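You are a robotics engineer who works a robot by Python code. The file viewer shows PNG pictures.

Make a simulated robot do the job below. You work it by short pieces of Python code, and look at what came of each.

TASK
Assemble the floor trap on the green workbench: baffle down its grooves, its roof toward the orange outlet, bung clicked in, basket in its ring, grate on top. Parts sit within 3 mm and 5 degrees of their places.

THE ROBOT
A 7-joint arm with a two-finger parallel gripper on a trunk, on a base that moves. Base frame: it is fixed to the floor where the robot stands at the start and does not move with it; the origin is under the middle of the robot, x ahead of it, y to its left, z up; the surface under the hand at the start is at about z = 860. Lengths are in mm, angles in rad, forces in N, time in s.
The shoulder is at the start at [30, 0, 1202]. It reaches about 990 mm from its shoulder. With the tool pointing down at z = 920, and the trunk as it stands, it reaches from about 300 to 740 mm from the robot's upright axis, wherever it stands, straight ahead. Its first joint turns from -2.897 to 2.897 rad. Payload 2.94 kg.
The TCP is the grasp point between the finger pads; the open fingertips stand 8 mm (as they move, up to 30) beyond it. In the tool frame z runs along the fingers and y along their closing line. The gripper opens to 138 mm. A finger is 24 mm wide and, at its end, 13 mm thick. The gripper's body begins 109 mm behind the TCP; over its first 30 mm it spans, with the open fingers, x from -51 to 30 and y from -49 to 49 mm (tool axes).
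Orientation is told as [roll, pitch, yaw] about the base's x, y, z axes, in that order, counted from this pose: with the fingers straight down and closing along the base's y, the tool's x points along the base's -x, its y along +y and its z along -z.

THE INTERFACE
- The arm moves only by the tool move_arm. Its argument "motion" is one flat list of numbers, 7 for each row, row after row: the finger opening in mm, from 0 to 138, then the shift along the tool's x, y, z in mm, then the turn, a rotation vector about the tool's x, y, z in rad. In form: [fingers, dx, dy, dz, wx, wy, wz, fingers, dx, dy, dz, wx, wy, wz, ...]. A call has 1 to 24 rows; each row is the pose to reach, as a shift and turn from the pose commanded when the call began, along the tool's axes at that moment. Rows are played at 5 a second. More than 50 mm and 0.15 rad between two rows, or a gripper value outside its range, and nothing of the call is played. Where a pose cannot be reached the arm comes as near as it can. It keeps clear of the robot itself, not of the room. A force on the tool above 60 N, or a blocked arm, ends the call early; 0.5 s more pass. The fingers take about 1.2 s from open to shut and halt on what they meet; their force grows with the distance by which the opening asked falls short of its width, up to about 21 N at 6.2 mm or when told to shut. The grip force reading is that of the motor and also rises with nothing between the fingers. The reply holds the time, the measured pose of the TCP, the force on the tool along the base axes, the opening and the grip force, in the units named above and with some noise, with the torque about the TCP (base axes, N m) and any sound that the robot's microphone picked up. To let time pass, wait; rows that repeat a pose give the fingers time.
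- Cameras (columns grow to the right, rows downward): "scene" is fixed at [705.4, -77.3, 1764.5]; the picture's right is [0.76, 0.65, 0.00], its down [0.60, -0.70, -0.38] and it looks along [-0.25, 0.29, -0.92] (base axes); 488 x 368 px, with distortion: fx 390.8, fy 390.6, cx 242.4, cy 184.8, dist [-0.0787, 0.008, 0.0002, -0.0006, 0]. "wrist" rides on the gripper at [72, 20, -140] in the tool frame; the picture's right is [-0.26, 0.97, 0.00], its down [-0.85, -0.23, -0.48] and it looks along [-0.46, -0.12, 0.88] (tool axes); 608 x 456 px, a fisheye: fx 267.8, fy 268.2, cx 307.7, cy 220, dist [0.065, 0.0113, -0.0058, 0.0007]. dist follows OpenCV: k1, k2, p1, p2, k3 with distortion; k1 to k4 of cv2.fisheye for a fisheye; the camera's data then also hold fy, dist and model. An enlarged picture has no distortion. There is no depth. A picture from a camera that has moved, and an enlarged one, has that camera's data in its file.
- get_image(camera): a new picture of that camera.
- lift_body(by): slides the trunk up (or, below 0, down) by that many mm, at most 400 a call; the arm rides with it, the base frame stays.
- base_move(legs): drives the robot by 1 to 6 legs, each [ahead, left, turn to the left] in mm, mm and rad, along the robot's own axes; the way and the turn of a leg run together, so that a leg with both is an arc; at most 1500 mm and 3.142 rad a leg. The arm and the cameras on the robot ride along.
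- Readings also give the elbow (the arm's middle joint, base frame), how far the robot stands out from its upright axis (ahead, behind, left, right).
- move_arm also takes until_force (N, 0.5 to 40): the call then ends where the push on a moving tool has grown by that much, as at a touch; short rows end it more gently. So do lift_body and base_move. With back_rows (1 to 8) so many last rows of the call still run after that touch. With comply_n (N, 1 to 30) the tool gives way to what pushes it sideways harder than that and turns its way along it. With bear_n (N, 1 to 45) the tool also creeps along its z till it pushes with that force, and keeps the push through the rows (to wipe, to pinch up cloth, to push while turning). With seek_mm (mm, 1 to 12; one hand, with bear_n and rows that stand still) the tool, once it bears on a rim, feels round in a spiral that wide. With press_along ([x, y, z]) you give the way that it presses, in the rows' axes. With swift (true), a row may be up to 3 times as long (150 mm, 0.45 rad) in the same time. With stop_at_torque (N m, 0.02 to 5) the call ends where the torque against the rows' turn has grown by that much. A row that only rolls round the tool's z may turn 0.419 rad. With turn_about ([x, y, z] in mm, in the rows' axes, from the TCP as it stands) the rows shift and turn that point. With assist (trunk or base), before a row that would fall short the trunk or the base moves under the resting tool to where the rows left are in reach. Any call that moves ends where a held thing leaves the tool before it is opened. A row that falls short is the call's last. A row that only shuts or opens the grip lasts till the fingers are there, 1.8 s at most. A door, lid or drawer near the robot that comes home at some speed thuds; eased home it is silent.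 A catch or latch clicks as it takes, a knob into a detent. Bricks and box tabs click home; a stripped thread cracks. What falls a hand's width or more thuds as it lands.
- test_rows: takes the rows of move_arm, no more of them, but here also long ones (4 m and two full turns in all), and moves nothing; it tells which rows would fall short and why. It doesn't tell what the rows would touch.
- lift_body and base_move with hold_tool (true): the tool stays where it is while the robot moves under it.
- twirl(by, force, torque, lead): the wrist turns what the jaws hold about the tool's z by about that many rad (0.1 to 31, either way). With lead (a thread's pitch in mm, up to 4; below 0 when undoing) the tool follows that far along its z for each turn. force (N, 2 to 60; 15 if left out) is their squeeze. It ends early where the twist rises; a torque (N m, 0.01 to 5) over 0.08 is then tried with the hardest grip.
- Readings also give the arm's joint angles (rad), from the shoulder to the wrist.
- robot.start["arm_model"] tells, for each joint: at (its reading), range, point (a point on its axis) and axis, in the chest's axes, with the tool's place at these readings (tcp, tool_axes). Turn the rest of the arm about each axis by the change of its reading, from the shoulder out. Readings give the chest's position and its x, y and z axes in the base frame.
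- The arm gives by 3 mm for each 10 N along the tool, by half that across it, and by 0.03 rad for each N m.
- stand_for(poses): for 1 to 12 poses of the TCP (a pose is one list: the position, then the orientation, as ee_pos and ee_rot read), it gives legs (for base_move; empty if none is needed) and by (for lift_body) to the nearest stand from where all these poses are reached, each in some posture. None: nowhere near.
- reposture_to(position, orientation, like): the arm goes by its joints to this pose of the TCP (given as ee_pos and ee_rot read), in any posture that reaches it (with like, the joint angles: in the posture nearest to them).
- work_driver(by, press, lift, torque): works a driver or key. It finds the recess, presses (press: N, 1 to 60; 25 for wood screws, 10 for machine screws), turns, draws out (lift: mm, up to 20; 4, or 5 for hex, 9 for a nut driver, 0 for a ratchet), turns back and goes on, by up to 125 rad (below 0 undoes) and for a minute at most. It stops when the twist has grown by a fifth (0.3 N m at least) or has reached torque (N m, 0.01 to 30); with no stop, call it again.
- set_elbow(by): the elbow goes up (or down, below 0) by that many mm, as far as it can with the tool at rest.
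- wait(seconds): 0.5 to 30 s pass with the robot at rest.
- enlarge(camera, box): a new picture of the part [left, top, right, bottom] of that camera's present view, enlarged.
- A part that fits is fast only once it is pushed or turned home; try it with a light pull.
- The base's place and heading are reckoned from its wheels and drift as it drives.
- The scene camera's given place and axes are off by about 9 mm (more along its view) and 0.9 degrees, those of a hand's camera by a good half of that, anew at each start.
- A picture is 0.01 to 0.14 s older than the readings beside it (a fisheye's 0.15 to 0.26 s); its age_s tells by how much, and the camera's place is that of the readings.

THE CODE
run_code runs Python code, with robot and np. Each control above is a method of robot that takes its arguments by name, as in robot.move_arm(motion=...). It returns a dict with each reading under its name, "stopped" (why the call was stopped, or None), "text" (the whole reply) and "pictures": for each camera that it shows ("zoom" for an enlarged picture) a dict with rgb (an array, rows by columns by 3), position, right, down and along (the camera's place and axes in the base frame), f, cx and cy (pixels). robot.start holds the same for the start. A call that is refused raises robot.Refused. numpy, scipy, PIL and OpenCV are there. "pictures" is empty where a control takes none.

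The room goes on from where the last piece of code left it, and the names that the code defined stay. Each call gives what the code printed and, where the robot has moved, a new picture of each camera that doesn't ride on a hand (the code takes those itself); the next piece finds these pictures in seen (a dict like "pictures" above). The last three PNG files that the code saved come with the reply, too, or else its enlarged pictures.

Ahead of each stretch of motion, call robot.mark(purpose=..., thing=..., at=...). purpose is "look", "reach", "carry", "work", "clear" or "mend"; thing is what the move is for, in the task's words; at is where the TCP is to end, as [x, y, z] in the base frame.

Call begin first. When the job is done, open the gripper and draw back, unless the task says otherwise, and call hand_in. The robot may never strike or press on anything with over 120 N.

Request:
begin()

```text
The code runs in /workdir/runs/start0.
clock: 0.0
ee_pos: [351.7, 252.2, 1235.8]
ee_rot: [0.0, 0.0, -0.001]
ft_force: [-0.7, 0.0, 0.0]
ft_torque: [-0.02, -0.02, 0.0]
finger_gap: 137.8
grip_force: 0.0
joint angles: [-0.7, 0.073, -0.04, 1.74, 0.003, 1.328, 0.66]
elbow: [75.1, 37.8, 1557.6]
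trunk travel left (down, up): [-422.0, 32.0]
robot x, y, heading: [-0.6, 3.4, 0.001]
stands out: [403.0, 283.0, 344.0, 283.0]
chest position: [0.3, 1.1, 1201.9]
chest axes: [[1.0, 0.0, 0.0], [0.0, 1.0, 0.0], [0.0, 0.0, 1.0]]
at 0 s; pictures: scene
```

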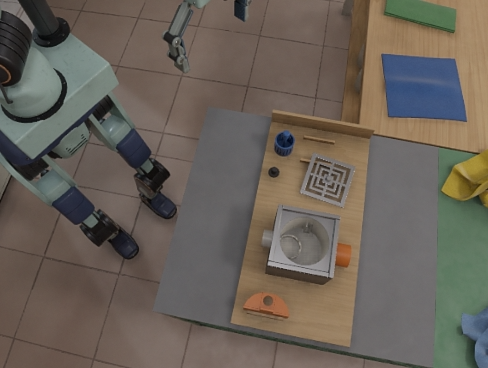

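```python
import json
from PIL import Image
print({k:(v if k not in('pictures',) else None) for k,v in robot.start.items()})
def save(p,name):
    Image.fromarray(np.asarray(p['rgb']).astype(np.uint8)).save(name)
z1=robot.enlarge(camera='scene',box=[240,190,370,300])
print(z1['text'])
z2=robot.enlarge(camera='scene',box=[255,115,365,215])
z3=robot.enlarge(camera='scene',box=[230,275,310,335])
for i,z in enumerate((z1,z2,z3)):
    p=z['pictures']['zoom']; print({k:v for k,v in p.items() if k!='rgb'},p['rgb'].shape); save(p,f'z{i}.png')
```

```text
{'stopped': None, 'text': 'clock: 0.0\nee_pos: [351.7, 252.2, 1235.8]\nee_rot: [0.0, 0.0, -0.001]\nft_force: [-0.7, 0.0, 0.0]\nft_torque: [-0.02, -0.02, 0.0]\nfinger_gap: 137.8\ngrip_force: 0.0\njoint angles: [-0.7, 0.073, -0.04, 1.74, 0.003, 1.328, 0.66]\nelbow: [75.1, 37.8, 1557.6]\ntrunk travel left (down, up): [-422.0, 32.0]\nrobot x, y, heading: [-0.6, 3.4, 0.001]\nstands out: [403.0, 283.0, 344.0, 283.0]\nchest position: [0.3, 1.1, 1201.9]\nchest axes: [[1.0, 0.0, 0.0], [0.0, 1.0, 0.0], [0.0, 0.0, 1.0]]', 'clock': 0.0, 'ee_pos': [351.7, 252.2, 1235.8], 'ee_rot': [0.0, 0.0, -0.001], 'ft_force': [-0.7, 0.0, 0.0], 'ft_torque': [-0.02, -0.02, 0.0], 'finger_gap': 137.8, 'grip_force': 0.0, 'joint angles': [-0.7, 0.073, -0.04, 1.74, 0.003, 1.328, 0.66], 'elbow': [75.1, 37.8, 1557.6], 'trunk travel left (down, up)': [-422.0, 32.0], 'robot x, y, heading': [-0.6, 3.4, 0.001], 'stands out': [403.0, 283.0, 344.0, 283.0], 'chest position': [0.3, 1.1, 1201.9], 'chest axes': [[1.0, 0.0, 0.0], [0.0, 1.0, 0.0], [0.0, 0.0, 1.0]], 'pictures': None, 'arm_model': {'at': [-0.70058, 0.07313, -0.03979, 1.74027, 0.00297, 1.32837, 0.66008], 'range': [[-2.86234, 2.86234], [-1.46608, 2.05949], [-2.56563, 2.56563], [0.03491, 2.56563], [-2.86234, 2.86234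], [-2.00713, 2.00713], [-3.00197, 3.00197]], 'point': [[30.0, 0.0, -140.0], [30.0, 0.0, 0.0], [36.0, 5.1, 107.7], [77.0, 37.9, 356.5], [169.3, 109.7, 362.9], [351.8, 251.4, 305.7], [351.8, 251.3, 235.7]], 'axis': [[0.0, 0.0, -1.0], [-0.6446, 0.7645, 0.0], [0.0558, 0.0471, 0.9973], [-0.6138, 0.7895, -0.0029], [0.7668, 0.5953, -0.24], [-0.6132, 0.7899, -0.0001], [0.0001, -0.0001, -1.0]], 'slides': [False, False, False, False, False, False, False], 'tcp': [351.9, 251.3, 33.7], 'tool_axes': [[-1.0, -0.0001, -0.0001], [-0.0001, 1.0, -0.0001], [0.0001, -0.0001, -1.0]]}}
3.33 times; it has an f, cx and cy of its own
{'position': array([ 705.4,  -77.3, 1764.5]), 'right': array([0.7592, 0.6509, 0.    ]), 'down': array([ 0.601, -0.701, -0.384]), 'along': array([-0.2499,  0.2915, -0.9233]), 'f': 1301.0, 'cx': 32.0, 'cy': -17.3, 'age_s': 0.064} (372, 488, 3)
{'position': array([ 705.4,  -77.3, 1764.5]), 'right': array([0.7592, 0.6509, 0.    ]), 'down': array([ 0.601, -0.701, -0.384]), 'along': array([-0.2499,  0.2915, -0.9233]), 'f': 1439.6, 'cx': -7.6, 'cy': 260.0, 'age_s': 0.064} (372, 488, 3)
{'position': array([ 705.4,  -77.3, 1764.5]), 'right': array([0.7592, 0.6509, 0.    ]), 'down': array([ 0.601, -0.701, -0.384]), 'along': array([-0.2499,  0.2915, -0.9233]), 'f': 2351.4, 'cx': 75.1, 'cy': -544.8, 'age_s': 0.064} (372, 488, 3)
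at 0 s; pictures: z0.png, z1.png, z2.png
```

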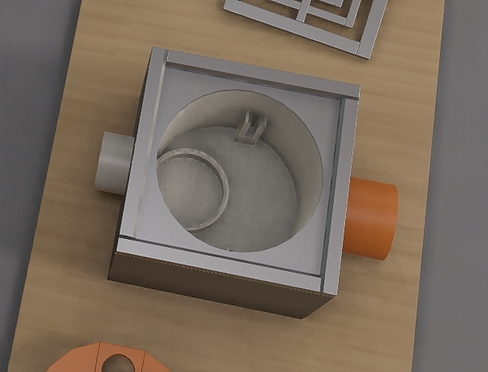

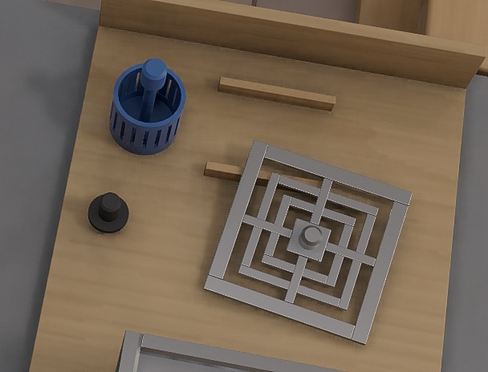

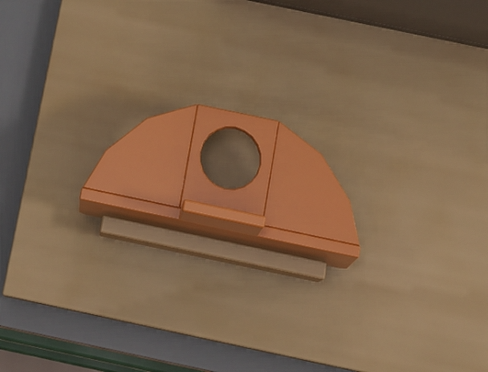

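```python
import cv2
def up(p,name,s=2):
    im=np.asarray(p['rgb']).astype(np.uint8)
    Image.fromarray(cv2.resize(im,None,fx=s,fy=s,interpolation=cv2.INTER_CUBIC)).save(name)
w=robot.get_image(camera='wrist'); pw=w['pictures']['wrist']; print({k:v for k,v in pw.items() if k!='rgb'}); up(pw,'w.png')
s=robot.get_image(camera='scene'); ps=s['pictures']['scene']; print({k:v for k,v in ps.items() if k!='rgb'}); up(ps,'s.png')
zb=robot.enlarge(camera='scene',box=[262,200,344,288])['pictures']['zoom']; up(zb,'zb.png');print({k:v for k,v in zb.items() if k!='rgb'},zb['rgb'].shape)
```

```text
{'position': array([ 278.4,  271.2, 1375.3]), 'right': array([ 2.614e-01,  9.652e-01, -7.000e-04]), 'down': array([ 0.8485, -0.2294,  0.477 ]), 'along': array([ 0.4602, -0.1254, -0.879 ]), 'f': 267.8, 'cx': 307.7, 'cy': 220.0, 'fy': 268.2, 'dist': array([ 0.065 ,  0.0113, -0.0058,  0.0007]), 'model': 'fisheye', 'age_s': 0.176}
{'position': array([ 705.4,  -77.3, 1764.5]), 'right': array([0.7592, 0.6509, 0.    ]), 'down': array([ 0.601, -0.701, -0.384]), 'along': array([-0.2499,  0.2915, -0.9233]), 'f': 390.8, 'cx': 242.4, 'cy': 184.8, 'fy': 390.6, 'dist': array([-0.0787,  0.008 ,  0.0002, -0.0006,  0.    ]), 'model': 'radial', 'age_s': 0.064}
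{'position': array([ 705.4,  -77.3, 1764.5]), 'right': array([0.7592, 0.6509, 0.    ]), 'down': array([ 0.601, -0.701, -0.384]), 'along': array([-0.2499,  0.2915, -0.9233]), 'f': 1631.5, 'cx': -11.4, 'cy': -63.4, 'age_s': 0.064} (372, 488, 3)
at 0 s; pictures: w.png, s.png, zb.png
```

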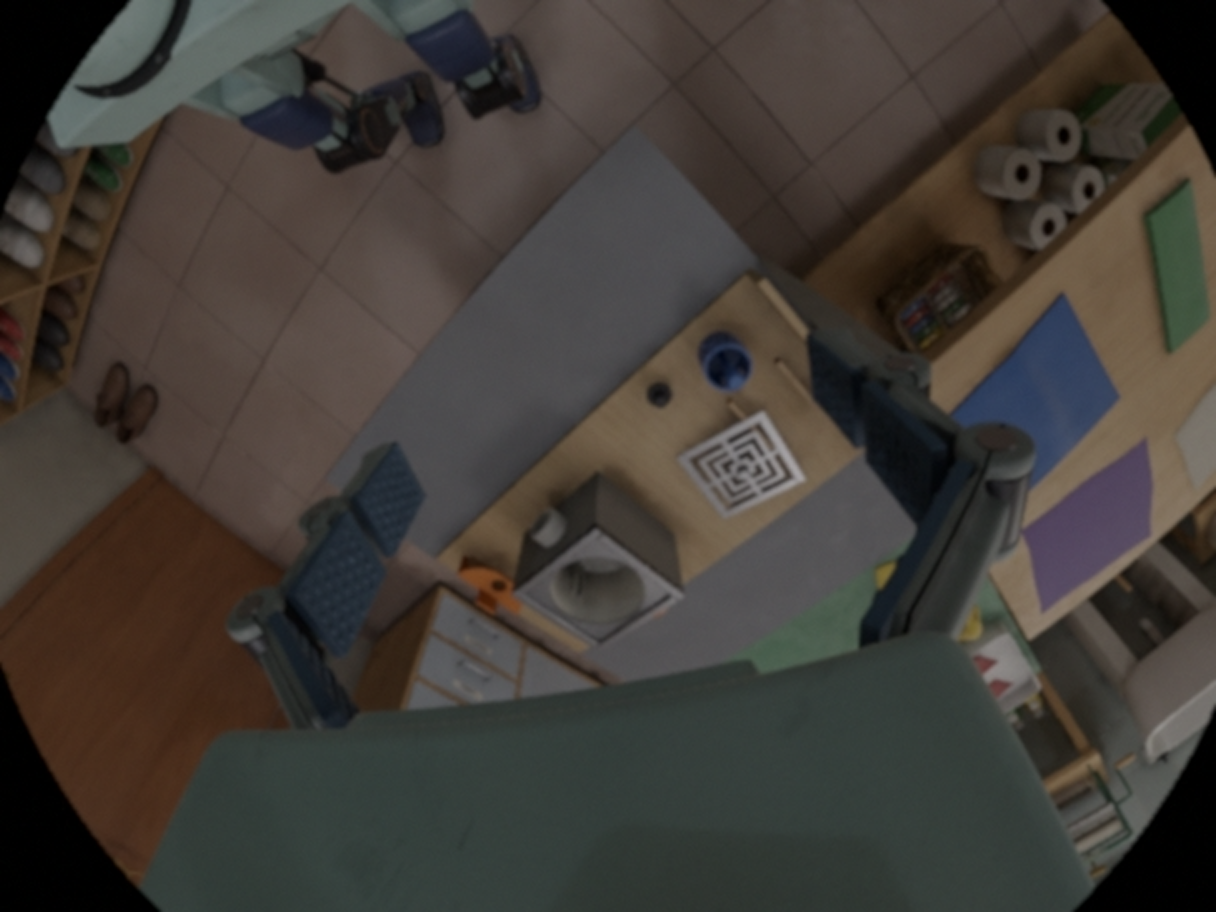

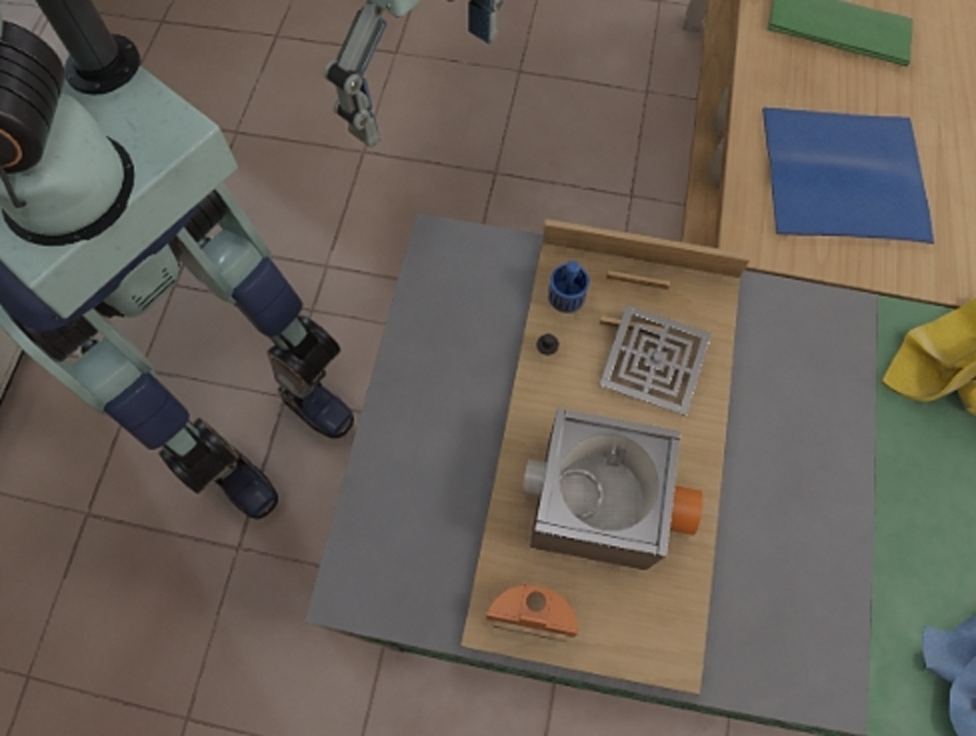

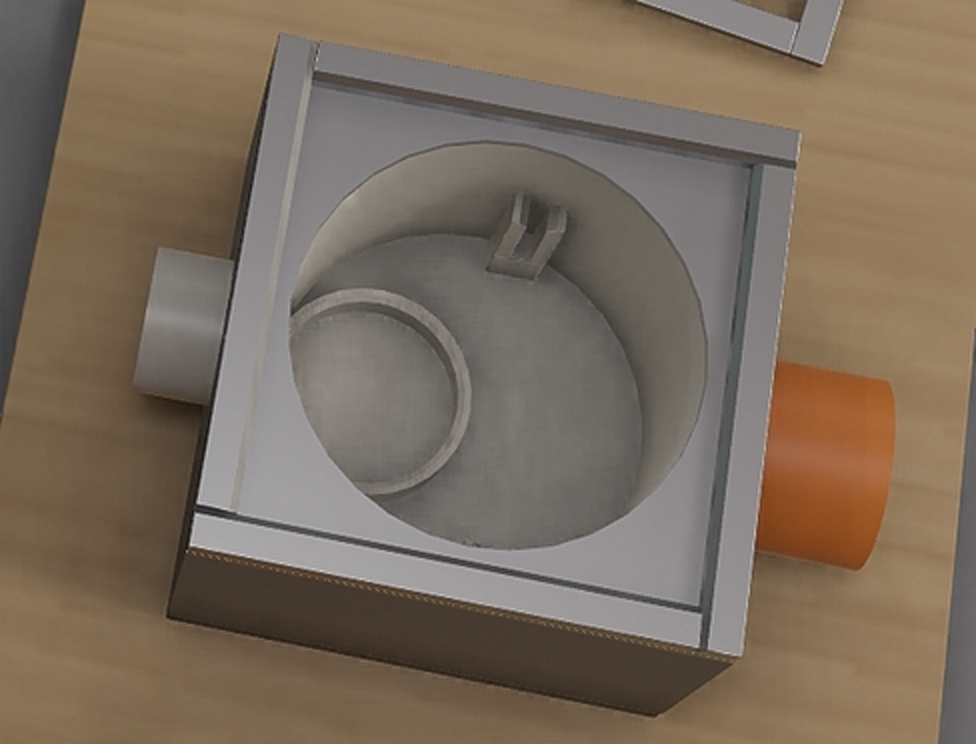

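```python
def meta(p): return {k:v for k,v in p.items() if k!='rgb'}
wa=robot.enlarge(camera='wrist',box=[220,228,350,330])['pictures']['zoom']; up(wa,'wa.png');print(meta(wa),wa['rgb'].shape)
wb=robot.enlarge(camera='wrist',box=[310,155,420,265])['pictures']['zoom']; up(wb,'wb.png');print(meta(wb))
zc=robot.enlarge(camera='scene',box=[262,122,322,184])['pictures']['zoom']; up(zc,'zc.png');print(meta(zc))
```

```text
{'position': array([ 278.4,  271.2, 1375.3]), 'right': array([ 2.614e-01,  9.652e-01, -7.000e-04]), 'down': array([ 0.8485, -0.2294,  0.477 ]), 'along': array([ 0.4602, -0.1254, -0.879 ]), 'f': 1168.4, 'cx': 413.0, 'cy': 27.7, 'age_s': 0.176} (608, 608, 3)
{'position': array([ 278.4,  271.2, 1375.3]), 'right': array([ 2.614e-01,  9.652e-01, -7.000e-04]), 'down': array([ 0.8485, -0.2294,  0.477 ]), 'along': array([ 0.4602, -0.1254, -0.879 ]), 'f': 1385.6, 'cx': -12.1, 'cy': 360.0, 'age_s': 0.176}
{'position': array([ 705.4,  -77.3, 1764.5]), 'right': array([0.7592, 0.6509, 0.    ]), 'down': array([ 0.601, -0.701, -0.384]), 'along': array([-0.2499,  0.2915, -0.9233]), 'f': 2332.4, 'cx': -53.4, 'cy': 377.0, 'age_s': 0.064}
at 0 s; pictures: wa.png, wb.png, zc.png
```

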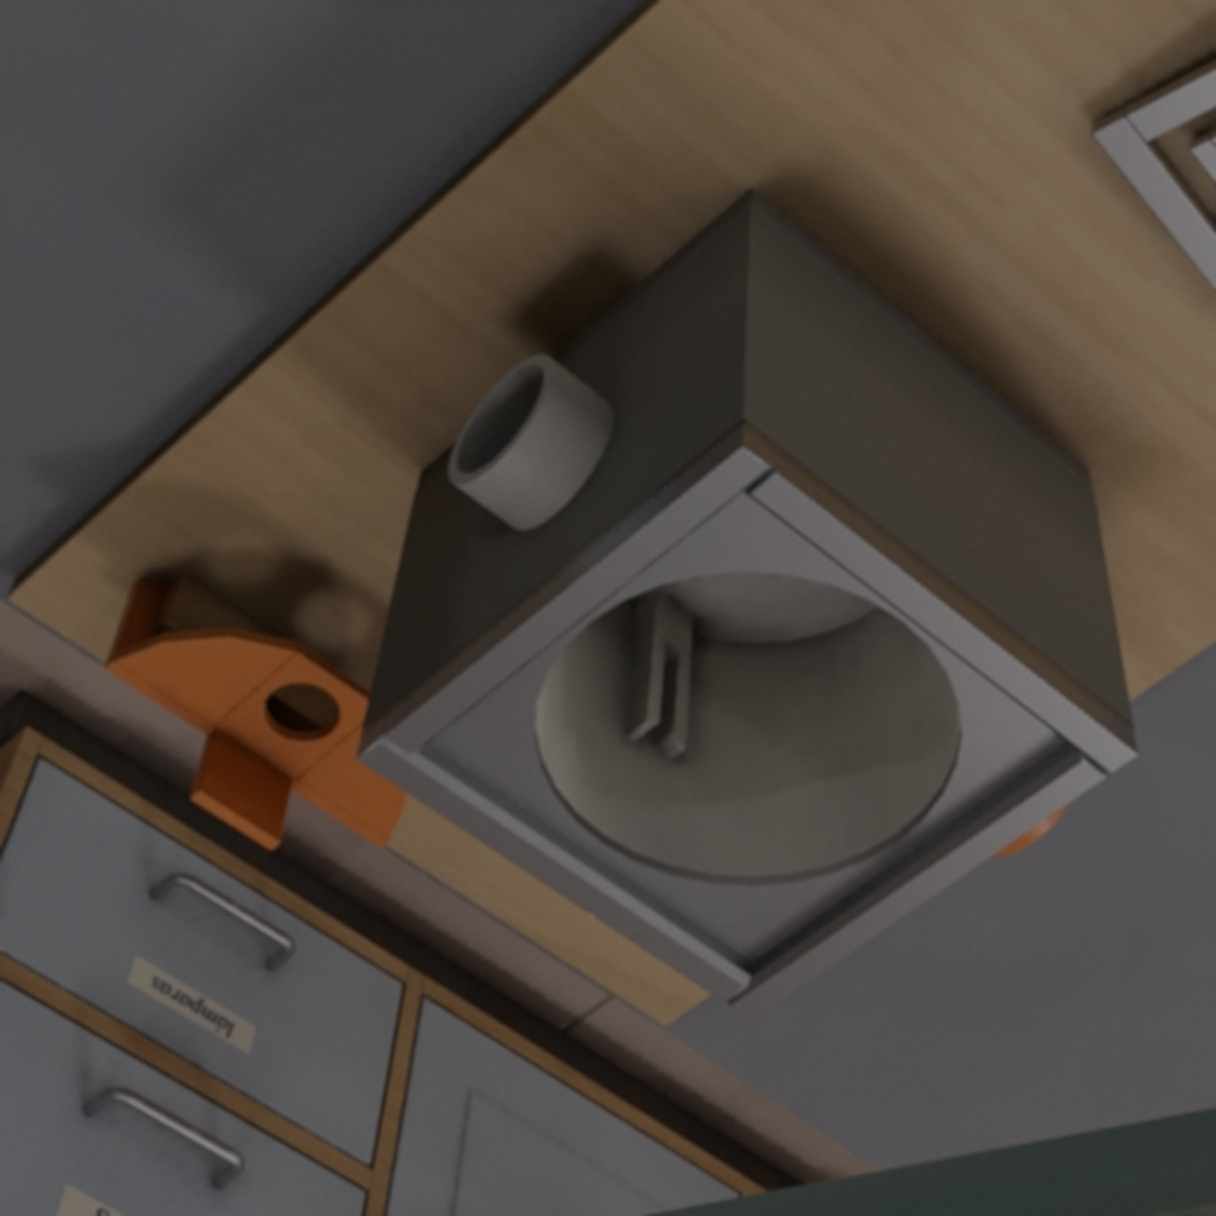

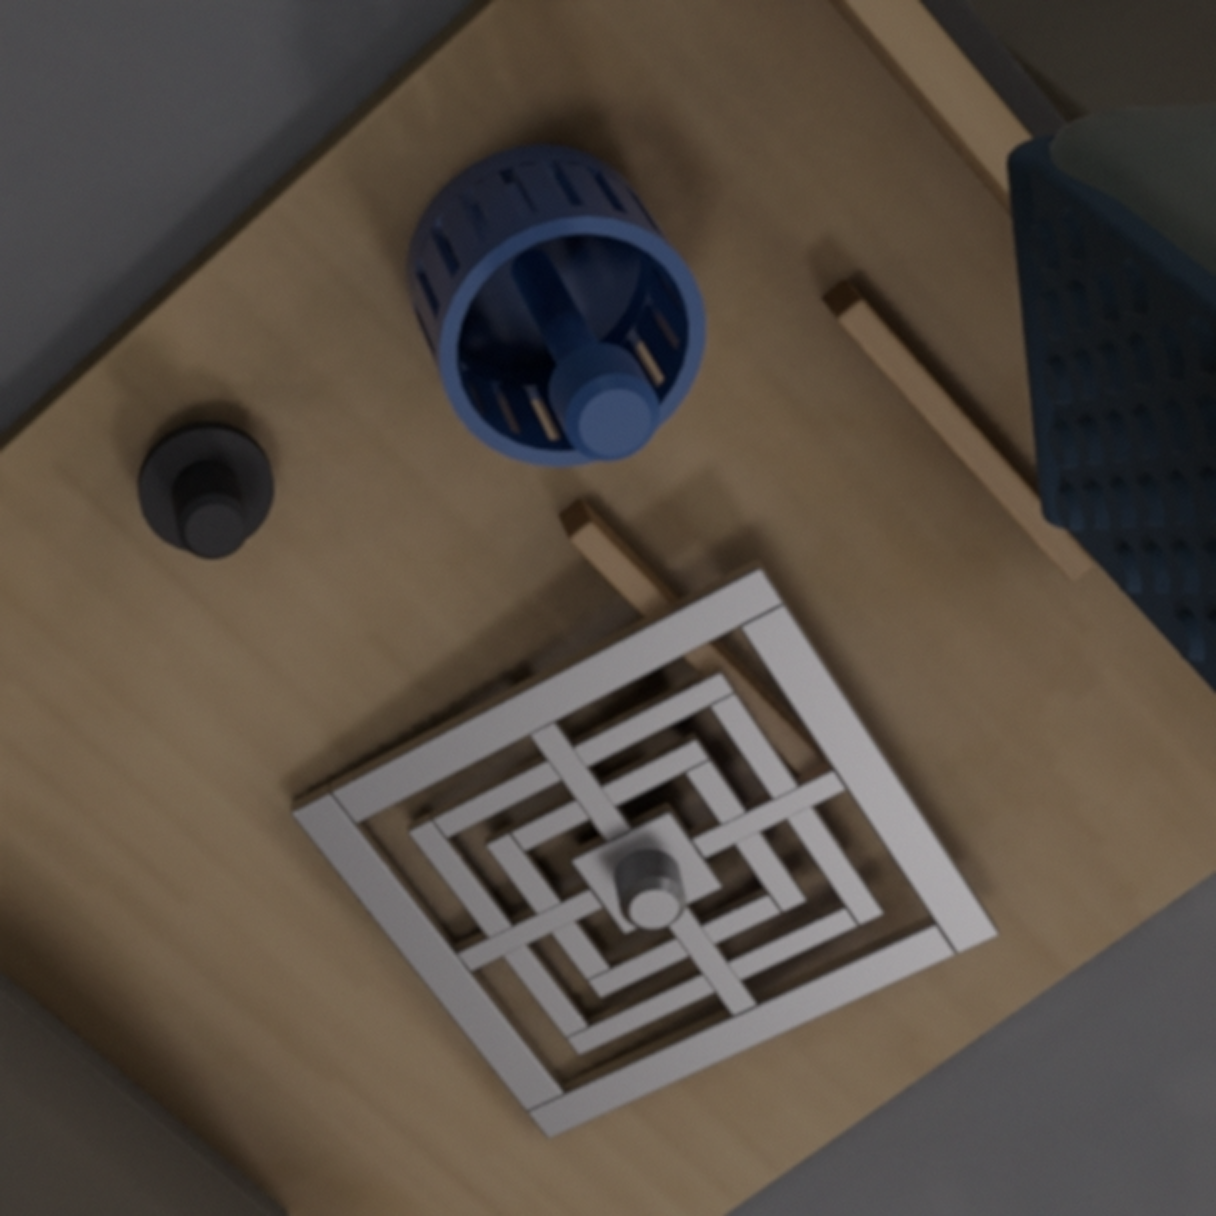

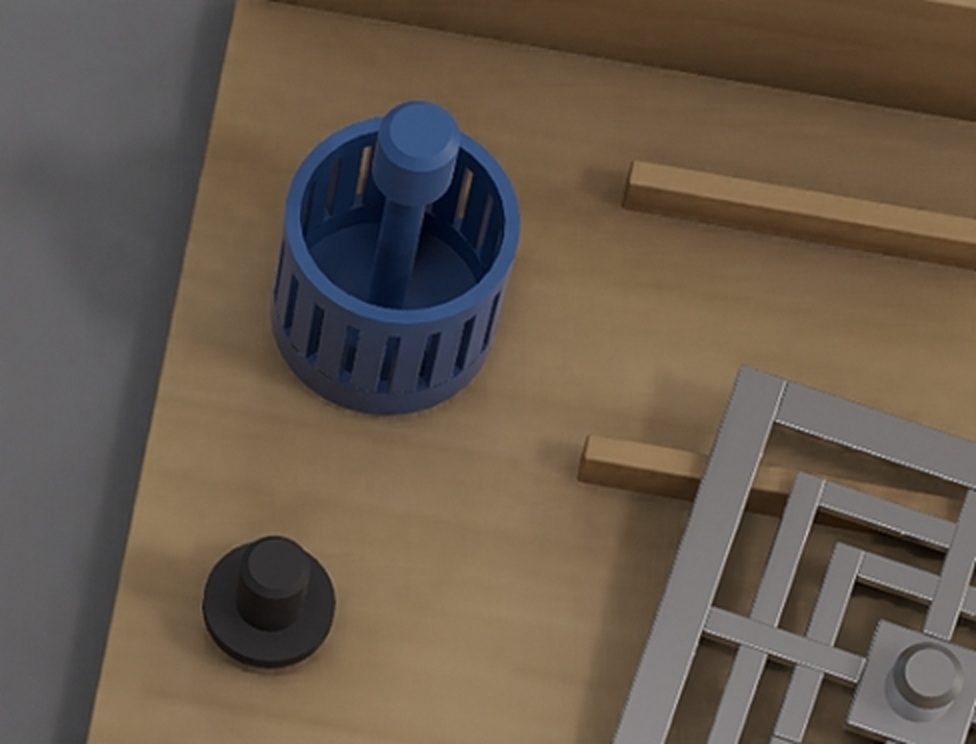

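```python
np.set_printoptions(precision=2,suppress=True,linewidth=150)
def ray(p,u,v,s=2):
    u=(u+.5)/s-.5; v=(v+.5)/s-.5
    d=p['along']+p['right']*(u-p['cx'])/p['f']+p['down']*(v-p['cy'])/p.get('fy',p['f'])
    return np.array(p['position'],float), d/np.linalg.norm(d)
def tri(*rs):
    A=np.zeros((3,3));b=np.zeros(3)
    for o,d in rs:
        M=np.eye(3)-np.outer(d,d);A+=M;b+=M@o
    x=np.linalg.solve(A,b)
    return x,[round(float(np.linalg.norm(np.cross(x-o,d))),1) for o,d in rs]
def onz(r,z):
    o,d=r; return o+d*(z-o[2])/d[2]
Z1,Z2,Z3=[z['pictures']['zoom'] for z in (z1,z2,z3)]
P={}
for n,a,b in [('A',(279,35),(745,447)),('B',(801,130),(1137,755)),('C',(743,658),(733,1003)),('D',(189,549),(361,757)),('Db',(167,617),(421,470))]:
    P[n],e=tri(ray(zb,*a),ray(wa,*b));print(n,P[n],e)
for n,a,b in [('bask',(418,132),(613,422)),('bung',(275,564),(214,528)),('gk',(929,676),(654,908)),('g1',(742,367),(761,569))]:
    P[n],e=tri(ray(zc,*a),ray(wb,*b));print(n,P[n],e)
for n,a,b in [('g2',(411,192),(998,933)),('g3',(365,343),(551,1136)),('g4',(205,286),(294,815))]:
    P[n],e=tri(ray(Z2,*a,1),ray(wb,*b));print(n,P[n],e)
for n,a,b in [('bL',(80,198),(108,662)),('bR',(358,256),(386,846)),('tL',(184,209),(192,798)),('tR',(264,225),(275,850))]:
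    P[n],e=tri(ray(Z3,*a,1),ray(wa,*b));print(n,P[n],e)
for a,b in ['AB','BC','CD','DA',('g1','g2'),('g2','g3'),('g3','g4'),('g4','g1'),('bL','bR'),('tL','tR')]:
    d=P[b]-P[a];print(a,b,np.linalg.norm(d),np.degrees(np.arctan2(d[1],d[0])))
zd=robot.enlarge(camera='scene',box=[236,283,296,328])['pictures']['zoom']; up(zd,'zd.png');print(meta(zd))
ze=robot.enlarge(camera='scene',box=[296,150,360,212])['pictures']['zoom']; up(ze,'ze.png');print(meta(ze))
wc=robot.enlarge(camera='wrist',box=[220,265,280,325])['pictures']['zoom']; up(wc,'wc.png');print(meta(wc))
```

```text
A [576.65 179.6  980.43] [7.7, 7.7]
B [691.98 243.83 976.31] [10.2, 10.2]
C [756.27 127.87 970.38] [11.5, 11.5]
D [641.92  66.02 976.23] [6.0, 6.0]
Db [640.25  66.16 873.66] [7.4, 7.4]
bask [475.9  334.52 960.42] [10.6, 10.6]
bung [500.77 265.52 909.5 ] [9.7, 9.7]
gk [614.61 334.99 896.52] [11.4, 11.4]
g1 [543.81 366.76 895.88] [11.7, 11.7]
g2 [645.92 406.2  888.47] [12.7, 12.7]
g3 [683.27 305.87 875.58] [11.3, 11.3]
g4 [580.54 267.24 884.65] [10.7, 10.7]
bL [653.84 -23.04 907.37] [5.6, 5.6]
bR [739.25  24.19 905.97] [6.4, 6.4]
tL [684.11  -4.97 931.79] [6.1, 6.1]
tR [708.02   8.6  931.29] [6.0, 6.0]
A B 132.07354668595923 29.1142661218352
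B C 132.72733285575364 -60.99452356677508
C D 130.13415430486756 -151.5935566694027
D A 131.06780340442114 119.88614749579327
g1 g2 109.7218512254229 21.12084280887684
g2 g3 107.83405202190177 -69.5865304796863
g3 g4 110.12384326528942 -159.39294369041866
g4 g1 106.67267288811175 110.25921676764116
bL bR 97.60864816714478 28.9409384586633
tL tR 27.496847197131043 29.572180301183764
{'position': array([ 705.4,  -77.3, 1764.5]), 'right': array([0.76, 0.65, 0.  ]), 'down': array([ 0.6 , -0.7 , -0.38]), 'along': array([-0.25,  0.29, -0.92]), 'f': 3138.6, 'cx': 51.8, 'cy': -792.6, 'age_s': 0.064}
{'position': array([ 705.4,  -77.3, 1764.5]), 'right': array([0.76, 0.65, 0.  ]), 'down': array([ 0.6 , -0.7 , -0.38]), 'along': array([-0.25,  0.29, -0.92]), 'f': 2329.2, 'cx': -269.5, 'cy': 209.0, 'age_s': 0.064}
{'position': array([ 278.4,  271.2, 1375.3]), 'right': array([ 0.26,  0.97, -0.  ]), 'down': array([ 0.85, -0.23,  0.48]), 'along': array([ 0.46, -0.13, -0.88]), 'f': 2268.1, 'cx': 821.9, 'cy': -365.5, 'age_s': 0.176}
at 0 s; pictures: zd.png, ze.png, wc.png
```

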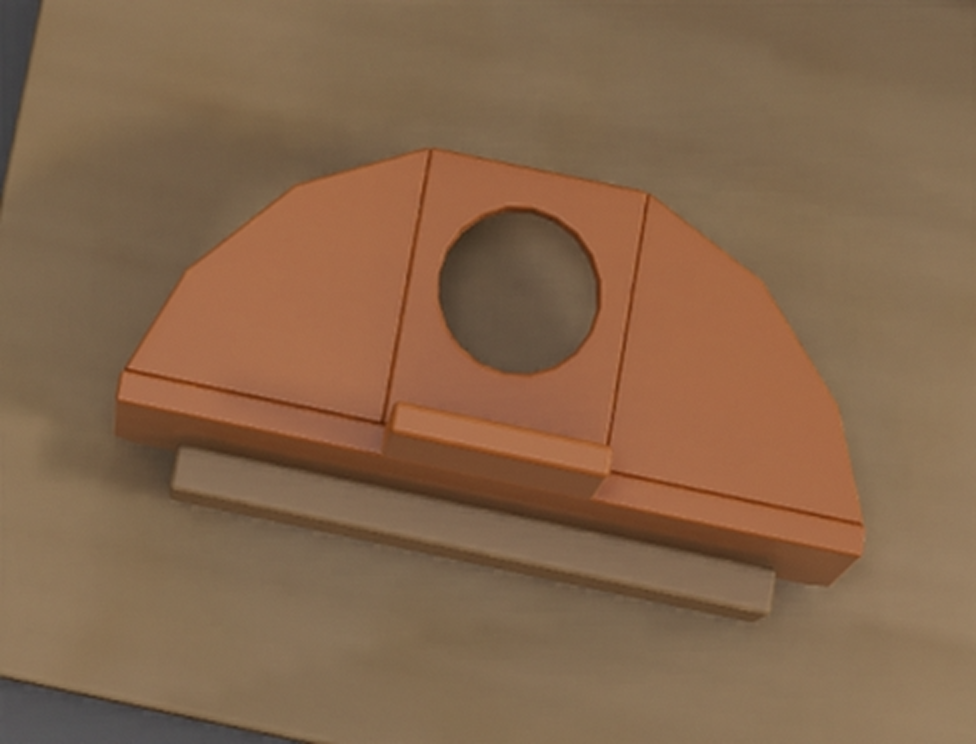

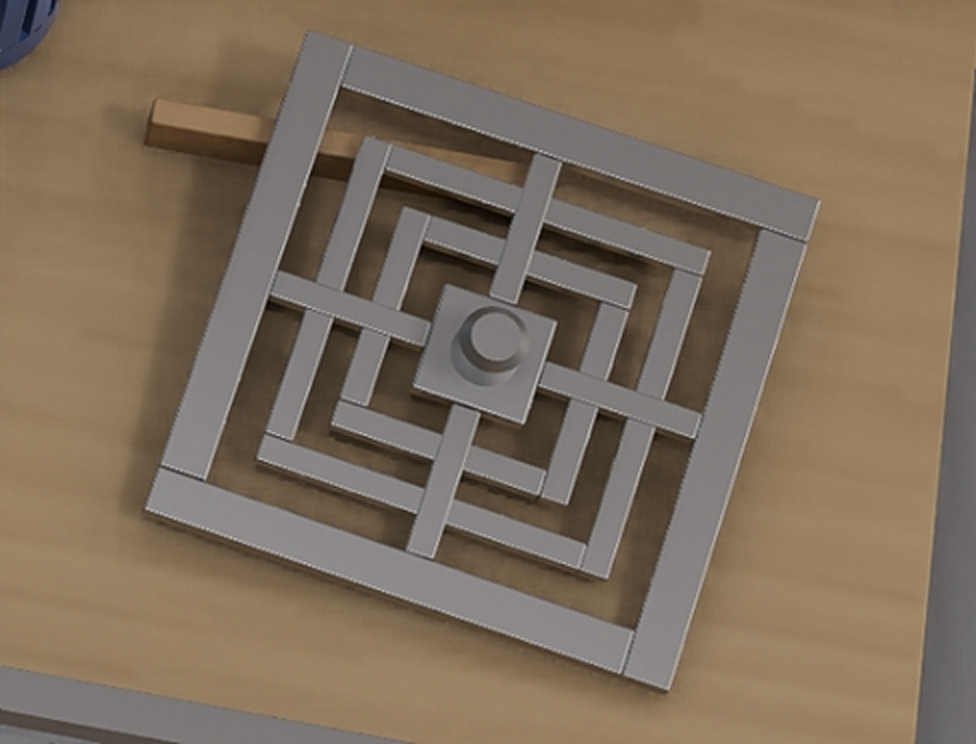

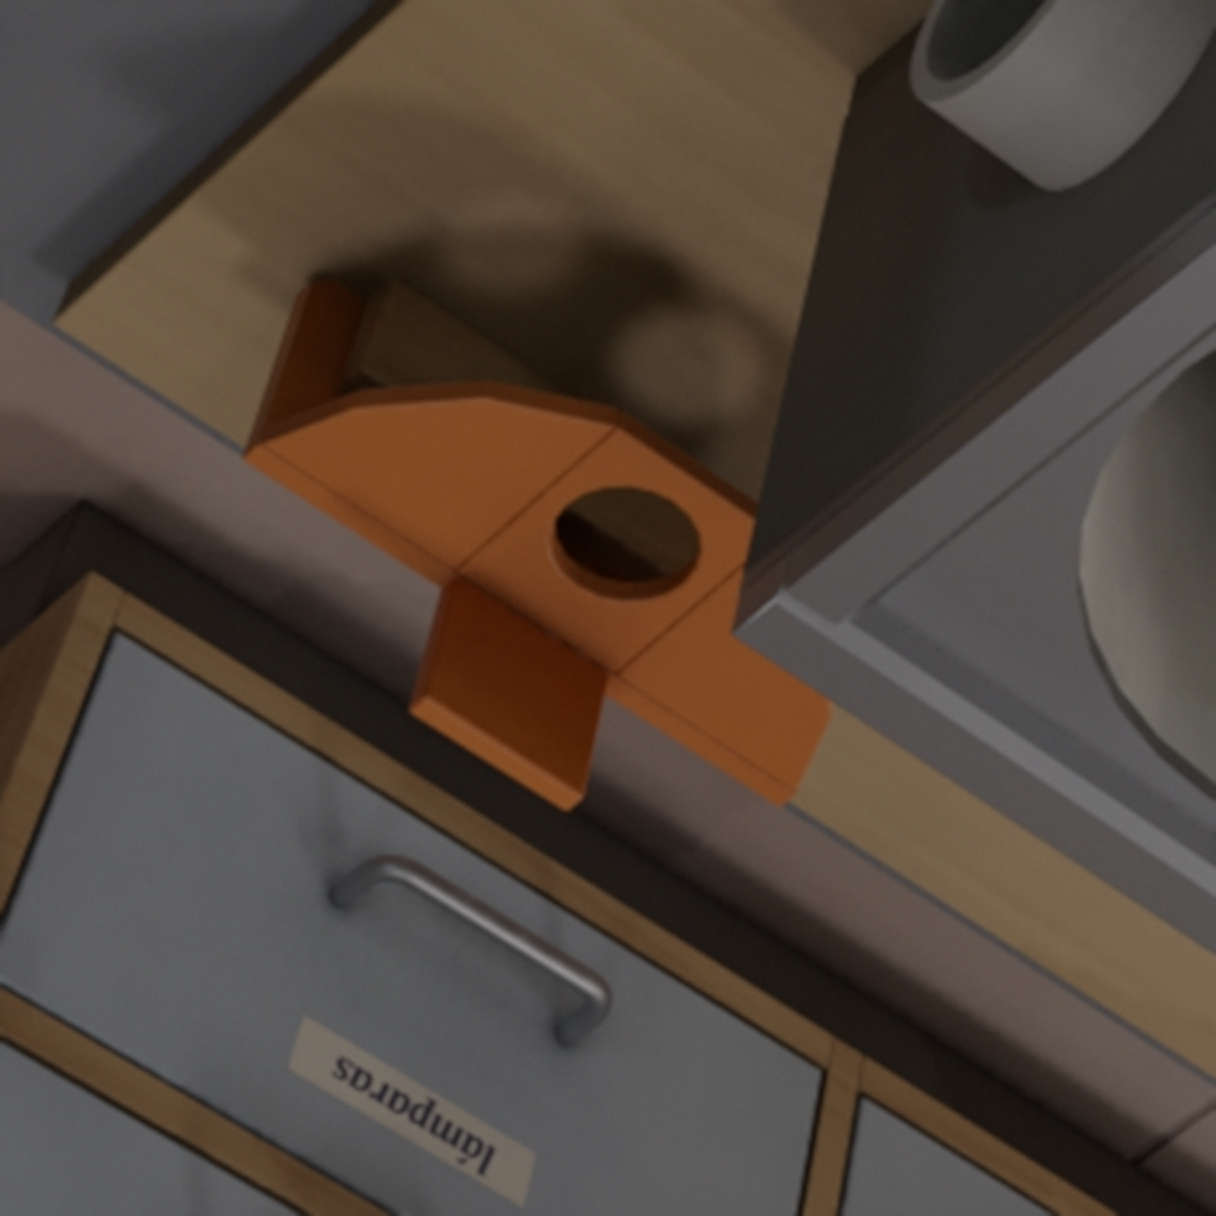

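```python
from scipy.spatial.transform import Rotation as Rot, Slerp
R0=np.diag([-1.,1,-1])
def RR(rpy): return Rot.from_euler('xyz',rpy).as_matrix()@R0
def Ryaw(deg): return RR([0,0,np.radians(deg)])
print(w['text'], list(w.keys()))
last=robot.start
def cur(): return np.array(last['ee_pos'],float),RR(last['ee_rot'])
def rows_of(poses,ref=None):
    p0,Rr=ref if ref is not None else cur(); out=[]
    for p,R,g in poses:
        out+= [float(g)]+list(Rr.T@(np.array(p)-p0))+list(Rot.from_matrix(Rr.T@R).as_rotvec())
    return [float(x) for x in out]
plan=[((560,130,1150),Ryaw(17),60),((696,2,1000),Ryaw(29),40),((696,2,920),Ryaw(29),40),((696,2,1050),Ryaw(29),40),((672,157,1050),Ryaw(-61),40),((672,157,940),Ryaw(-61),40),((672,157,1030),Ryaw(-61),40),
((500,265,1000),Ryaw(29),40),((500,265,900),Ryaw(29),40),((694,170,1030),Ryaw(29),40),((694,170,940),Ryaw(29),40),((476,335,950),Ryaw(29),40),((650,145,1090),Ryaw(29),40),((615,335,890),Ryaw(21),40)]
print(robot.test_rows(motion=rows_of(plan))['text'])
for i in range(4):
    p=robot.get_image(camera='wrist')['pictures']['wrist'];print(p['position'],p['along']*1000)
```

```text
taken ['stopped', 'text', 'taken', 'pictures']
every row is in reach
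[ 278.4  271.2 1375.3] [ 460.2 -125.4 -879. ]
[ 278.4  271.2 1375.3] [ 460.2 -125.4 -879. ]
[ 278.4  271.2 1375.3] [ 460.2 -125.4 -879. ]
[ 278.4  271.2 1375.3] [ 460.2 -125.4 -879. ]
at 0 s; pictures: scene
```

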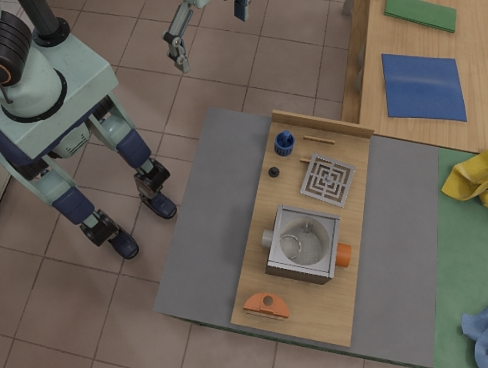

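```python
from scipy.interpolate import CubicSpline
def path(wps,g=None,step=38,rstep=0.12,corner=25,ease=True,start=None,nmin=1):
    """wps: list of (pos,R[,grip]); rounded polyline from the present pose"""
    p0,Rr=start if start is not None else cur()
    g0=g if g is not None else last['finger_gap']
    pts=[p0]+[np.array(w_[0],float) for w_ in wps]; Rs=[Rr]+[w_[1] for w_ in wps]
    gs=[g0]+[(w_[2] if len(w_)>2 else g0) for w_ in wps]
    L=[0]
    for i in range(1,len(pts)):
        L.append(L[-1]+max(np.linalg.norm(pts[i]-pts[i-1]),Rot.from_matrix(Rs[i-1].T@Rs[i]).magnitude()*step/rstep,1e-3))
    L=np.array(L);pts=np.array(pts);sl=Slerp(L,Rot.from_matrix(Rs))
    n=max(int(np.ceil(L[-1]/step)),nmin)
    wgt=np.ones(n)
    if ease and n>=2: wgt=np.r_[.5,np.ones(n-1),.5]
    ss=np.cumsum(wgt)/wgt.sum()*L[-1]; out=[]
    for s_ in ss:
        s_=min(s_,L[-1]); h=min(corner,s_,L[-1]-s_); q=np.linspace(s_-h,s_+h,11)
        p=np.array([np.interp(q,L,pts[:,k]).mean() for k in range(3)])
        out.append((p,sl(s_).as_matrix(),float(np.clip(np.interp(s_,L,gs),0,138))))
    return out
LOG=[]
def go(poses,quiet=False,ref=None,**kw):
    global last
    r=robot.move_arm(motion=rows_of(poses,ref),**kw); last=r; LOG.append(r)
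    if not quiet: print(r['text'])
    return r
def proj(p,X):
    d=np.atleast_2d(np.array(X,float))-p['position']; x=d@p['right'];y=d@p['down'];z=d@p['along']
    a,b=x/z,y/z
    if p.get('model')=='fisheye':
        r=np.hypot(x,y);t=np.arctan2(r,z);k=p['dist'];td=t*(1+k[0]*t**2+k[1]*t**4+k[2]*t**6+k[3]*t**8);a,b=x/r*td,y/r*td
    elif p.get('model')=='radial':
        r2=a*a+b*b;k=p['dist'];m=1+k[0]*r2+k[1]*r2*r2;a,b=a*m,b*m
    return np.c_[p['cx']+p['f']*a,p['cy']+p.get('fy',p['f'])*b]
IM={}
def zoom(cam,X,rad,name):
    p=robot.get_image(camera=cam)['pictures'][cam]
    c=proj(p,X)[0];h=rad*p['f']/np.linalg.norm(np.array(X)-p['position'])
    H,W=p['rgb'].shape[:2]
    box=[int(max(0,c[0]-h)),int(max(0,c[1]-h)),int(min(W,c[0]+h)),int(min(H,c[1]+h))]
    z=robot.enlarge(camera=cam,box=box)['pictures']['zoom'];z['cam']=cam;z['ee']=cur();z['gap']=last['finger_gap']
    IM[name]=z;up(z,name+'.png');return z
def full(name):
    z=robot.get_image(camera='wrist')['pictures']['wrist'];z['cam']='wrist';z['ee']=cur();z['gap']=last['finger_gap'];IM[name]=z;up(z,name+'.png');return z
for n,z in dict(zb=zb,zc=zc,zd=zd,ze=ze).items(): z['cam']='scene';IM[n]=z
for n,z in dict(wa=wa,wb=wb,wc=wc,w0=pw).items(): z['cam']='wrist';z['ee']=cur();IM[n]=z
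robot.mark(purpose='reach',thing='baffle',at=[696,2,920])
r=go(path([((625,110,1130),Ryaw(20),70)]))
print(r['pictures'].keys())
full('f1');zoom('wrist',(667,154,950),105,'t1');zoom('wrist',(690,15,905),70,'b1');
```

```text
clock: 2.5
ee_pos: [625.5, 108.9, 1129.7]
ee_rot: [0.002, 0.002, 0.346]
ft_force: [-0.7, -0.1, -0.1]
ft_torque: [0.06, 0.0, 0.01]
finger_gap: 69.8
grip_force: 0.0
joint angles: [-0.237, 0.703, -0.106, 1.119, 0.075, 1.326, -0.209]
elbow: [281.3, 57.2, 1456.5]
joints allow a turn about the tool's z of: [3.491, -3.142]
trunk travel left (down, up): [-422.0, 32.0]
robot x, y, heading: [-0.6, 3.4, 0.001]
stands out: [679.0, 283.0, 283.0, 283.0]
chest position: [0.1, 1.1, 1201.9]
chest axes: [[1.0, 0.0, 0.0002], [0.0, 1.0, 0.0], [-0.0002, 0.0, 1.0]]
dict_keys([])
at 2 s; pictures: scene, f1.png, t1.png, b1.png
```

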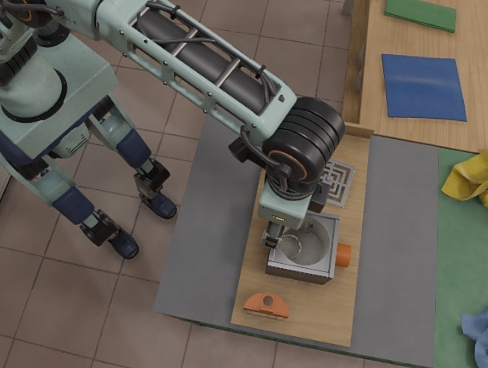

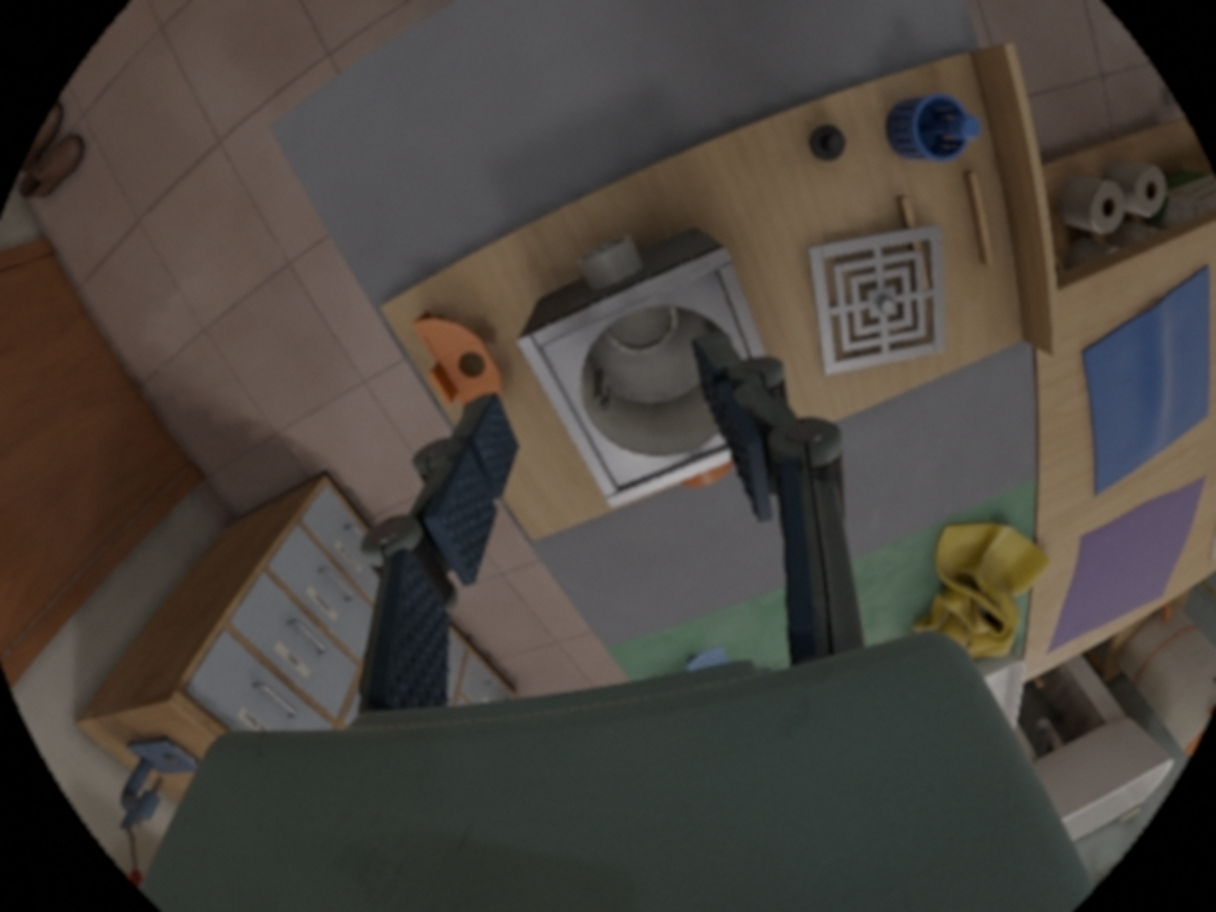

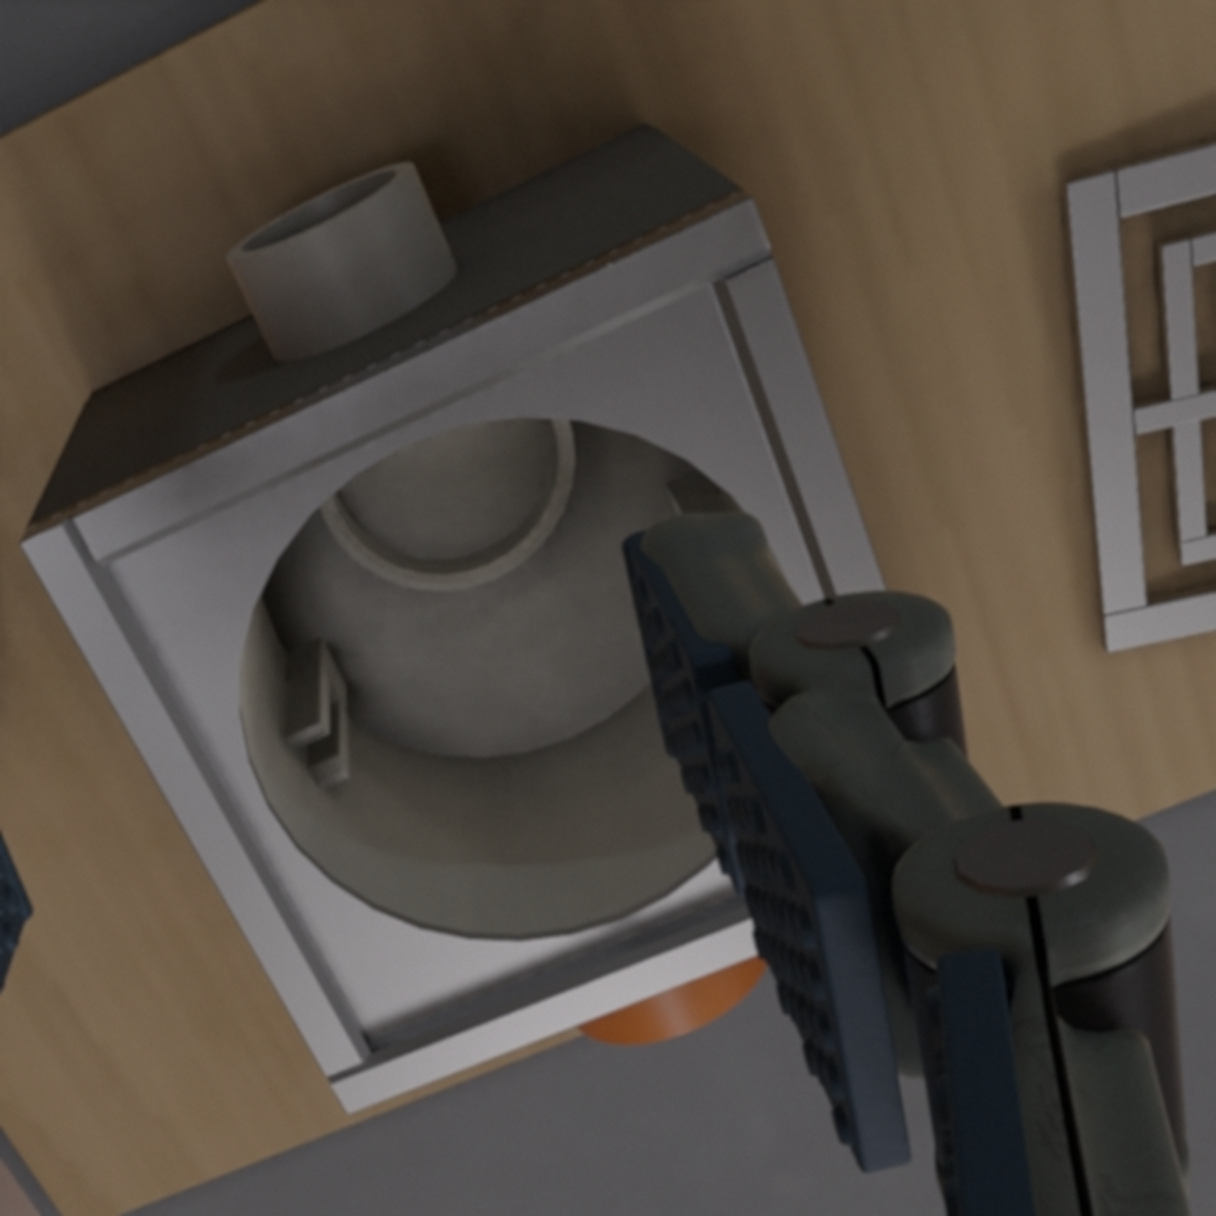

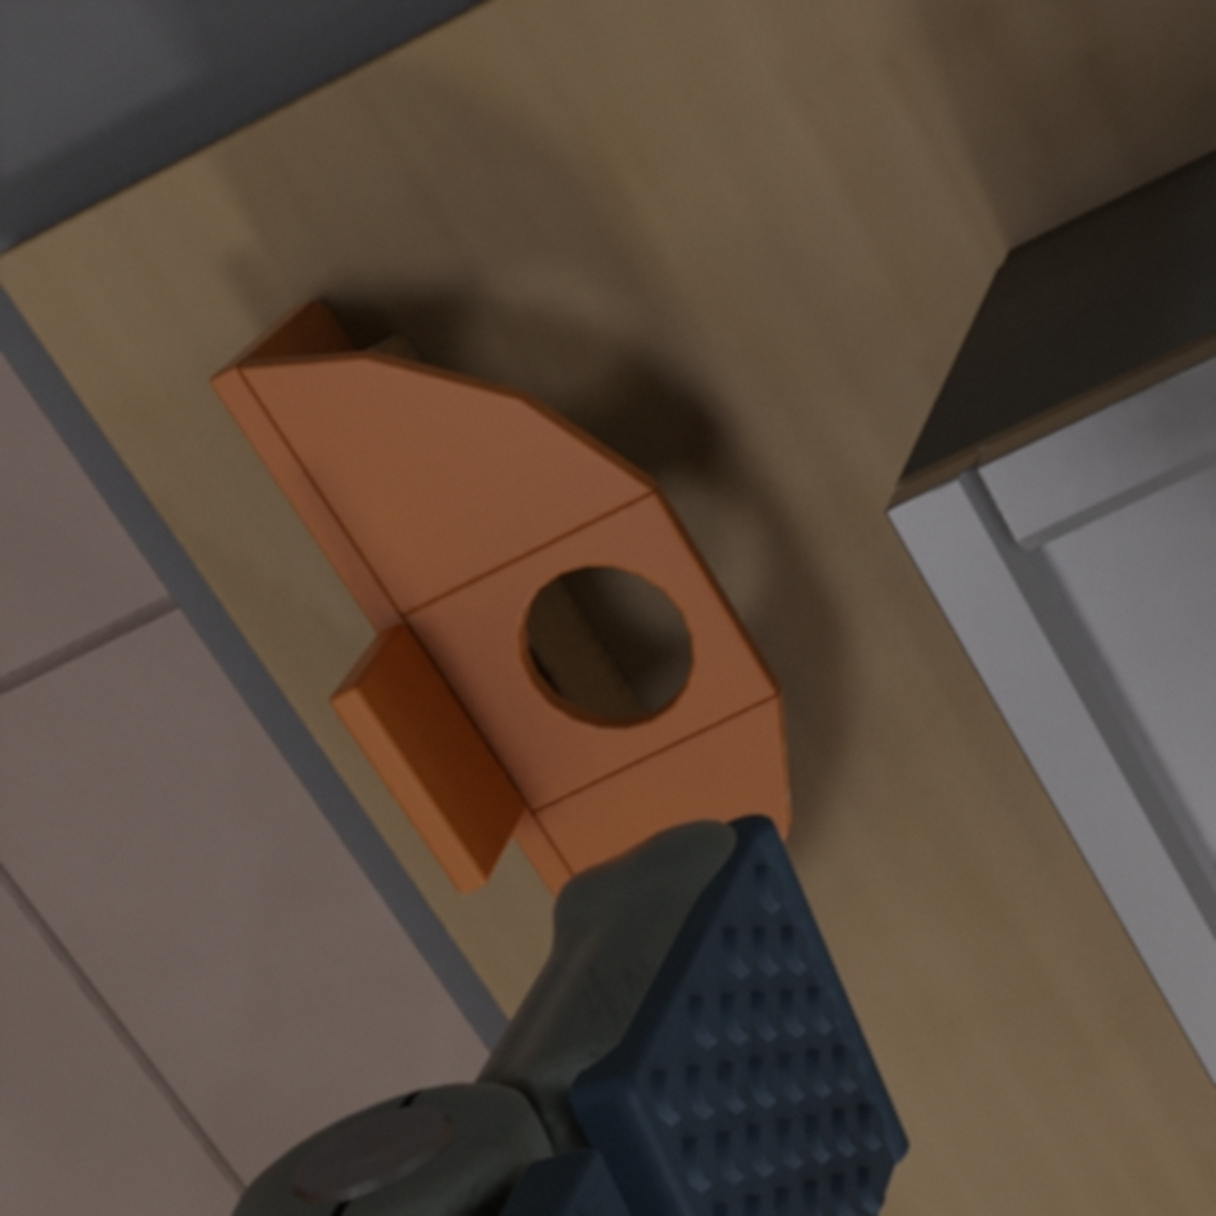

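```python
zoom('wrist',(615,335,885),85,'g1');zoom('wrist',(488,300,915),80,'k1');zoom('wrist',(690,115,925),45,'gr1');
for n in ['f1','t1','b1','g1','k1']: print(n,IM[n]['position'],IM[n]['along']*1000,IM[n]['f'],IM[n]['cx'],IM[n]['cy'])
```

```text
f1 [ 550.3  102.1 1269.8] [ 470.2   41.6 -881.6] 267.8 307.7 220.0
t1 [ 550.3  102.1 1269.8] [ 470.2   41.6 -881.6] 911.2 179.7 441.8
b1 [ 550.3  102.1 1269.8] [ 470.2   41.6 -881.6] 1571.0 735.2 548.7
g1 [ 550.3  102.1 1269.8] [ 470.2   41.6 -881.6] 1136.0 -410.1 663.1
k1 [ 550.3  102.1 1269.8] [ 470.2   41.6 -881.6] 833.6 -332.2 965.3
at 2 s; pictures: g1.png, k1.png, gr1.png
```

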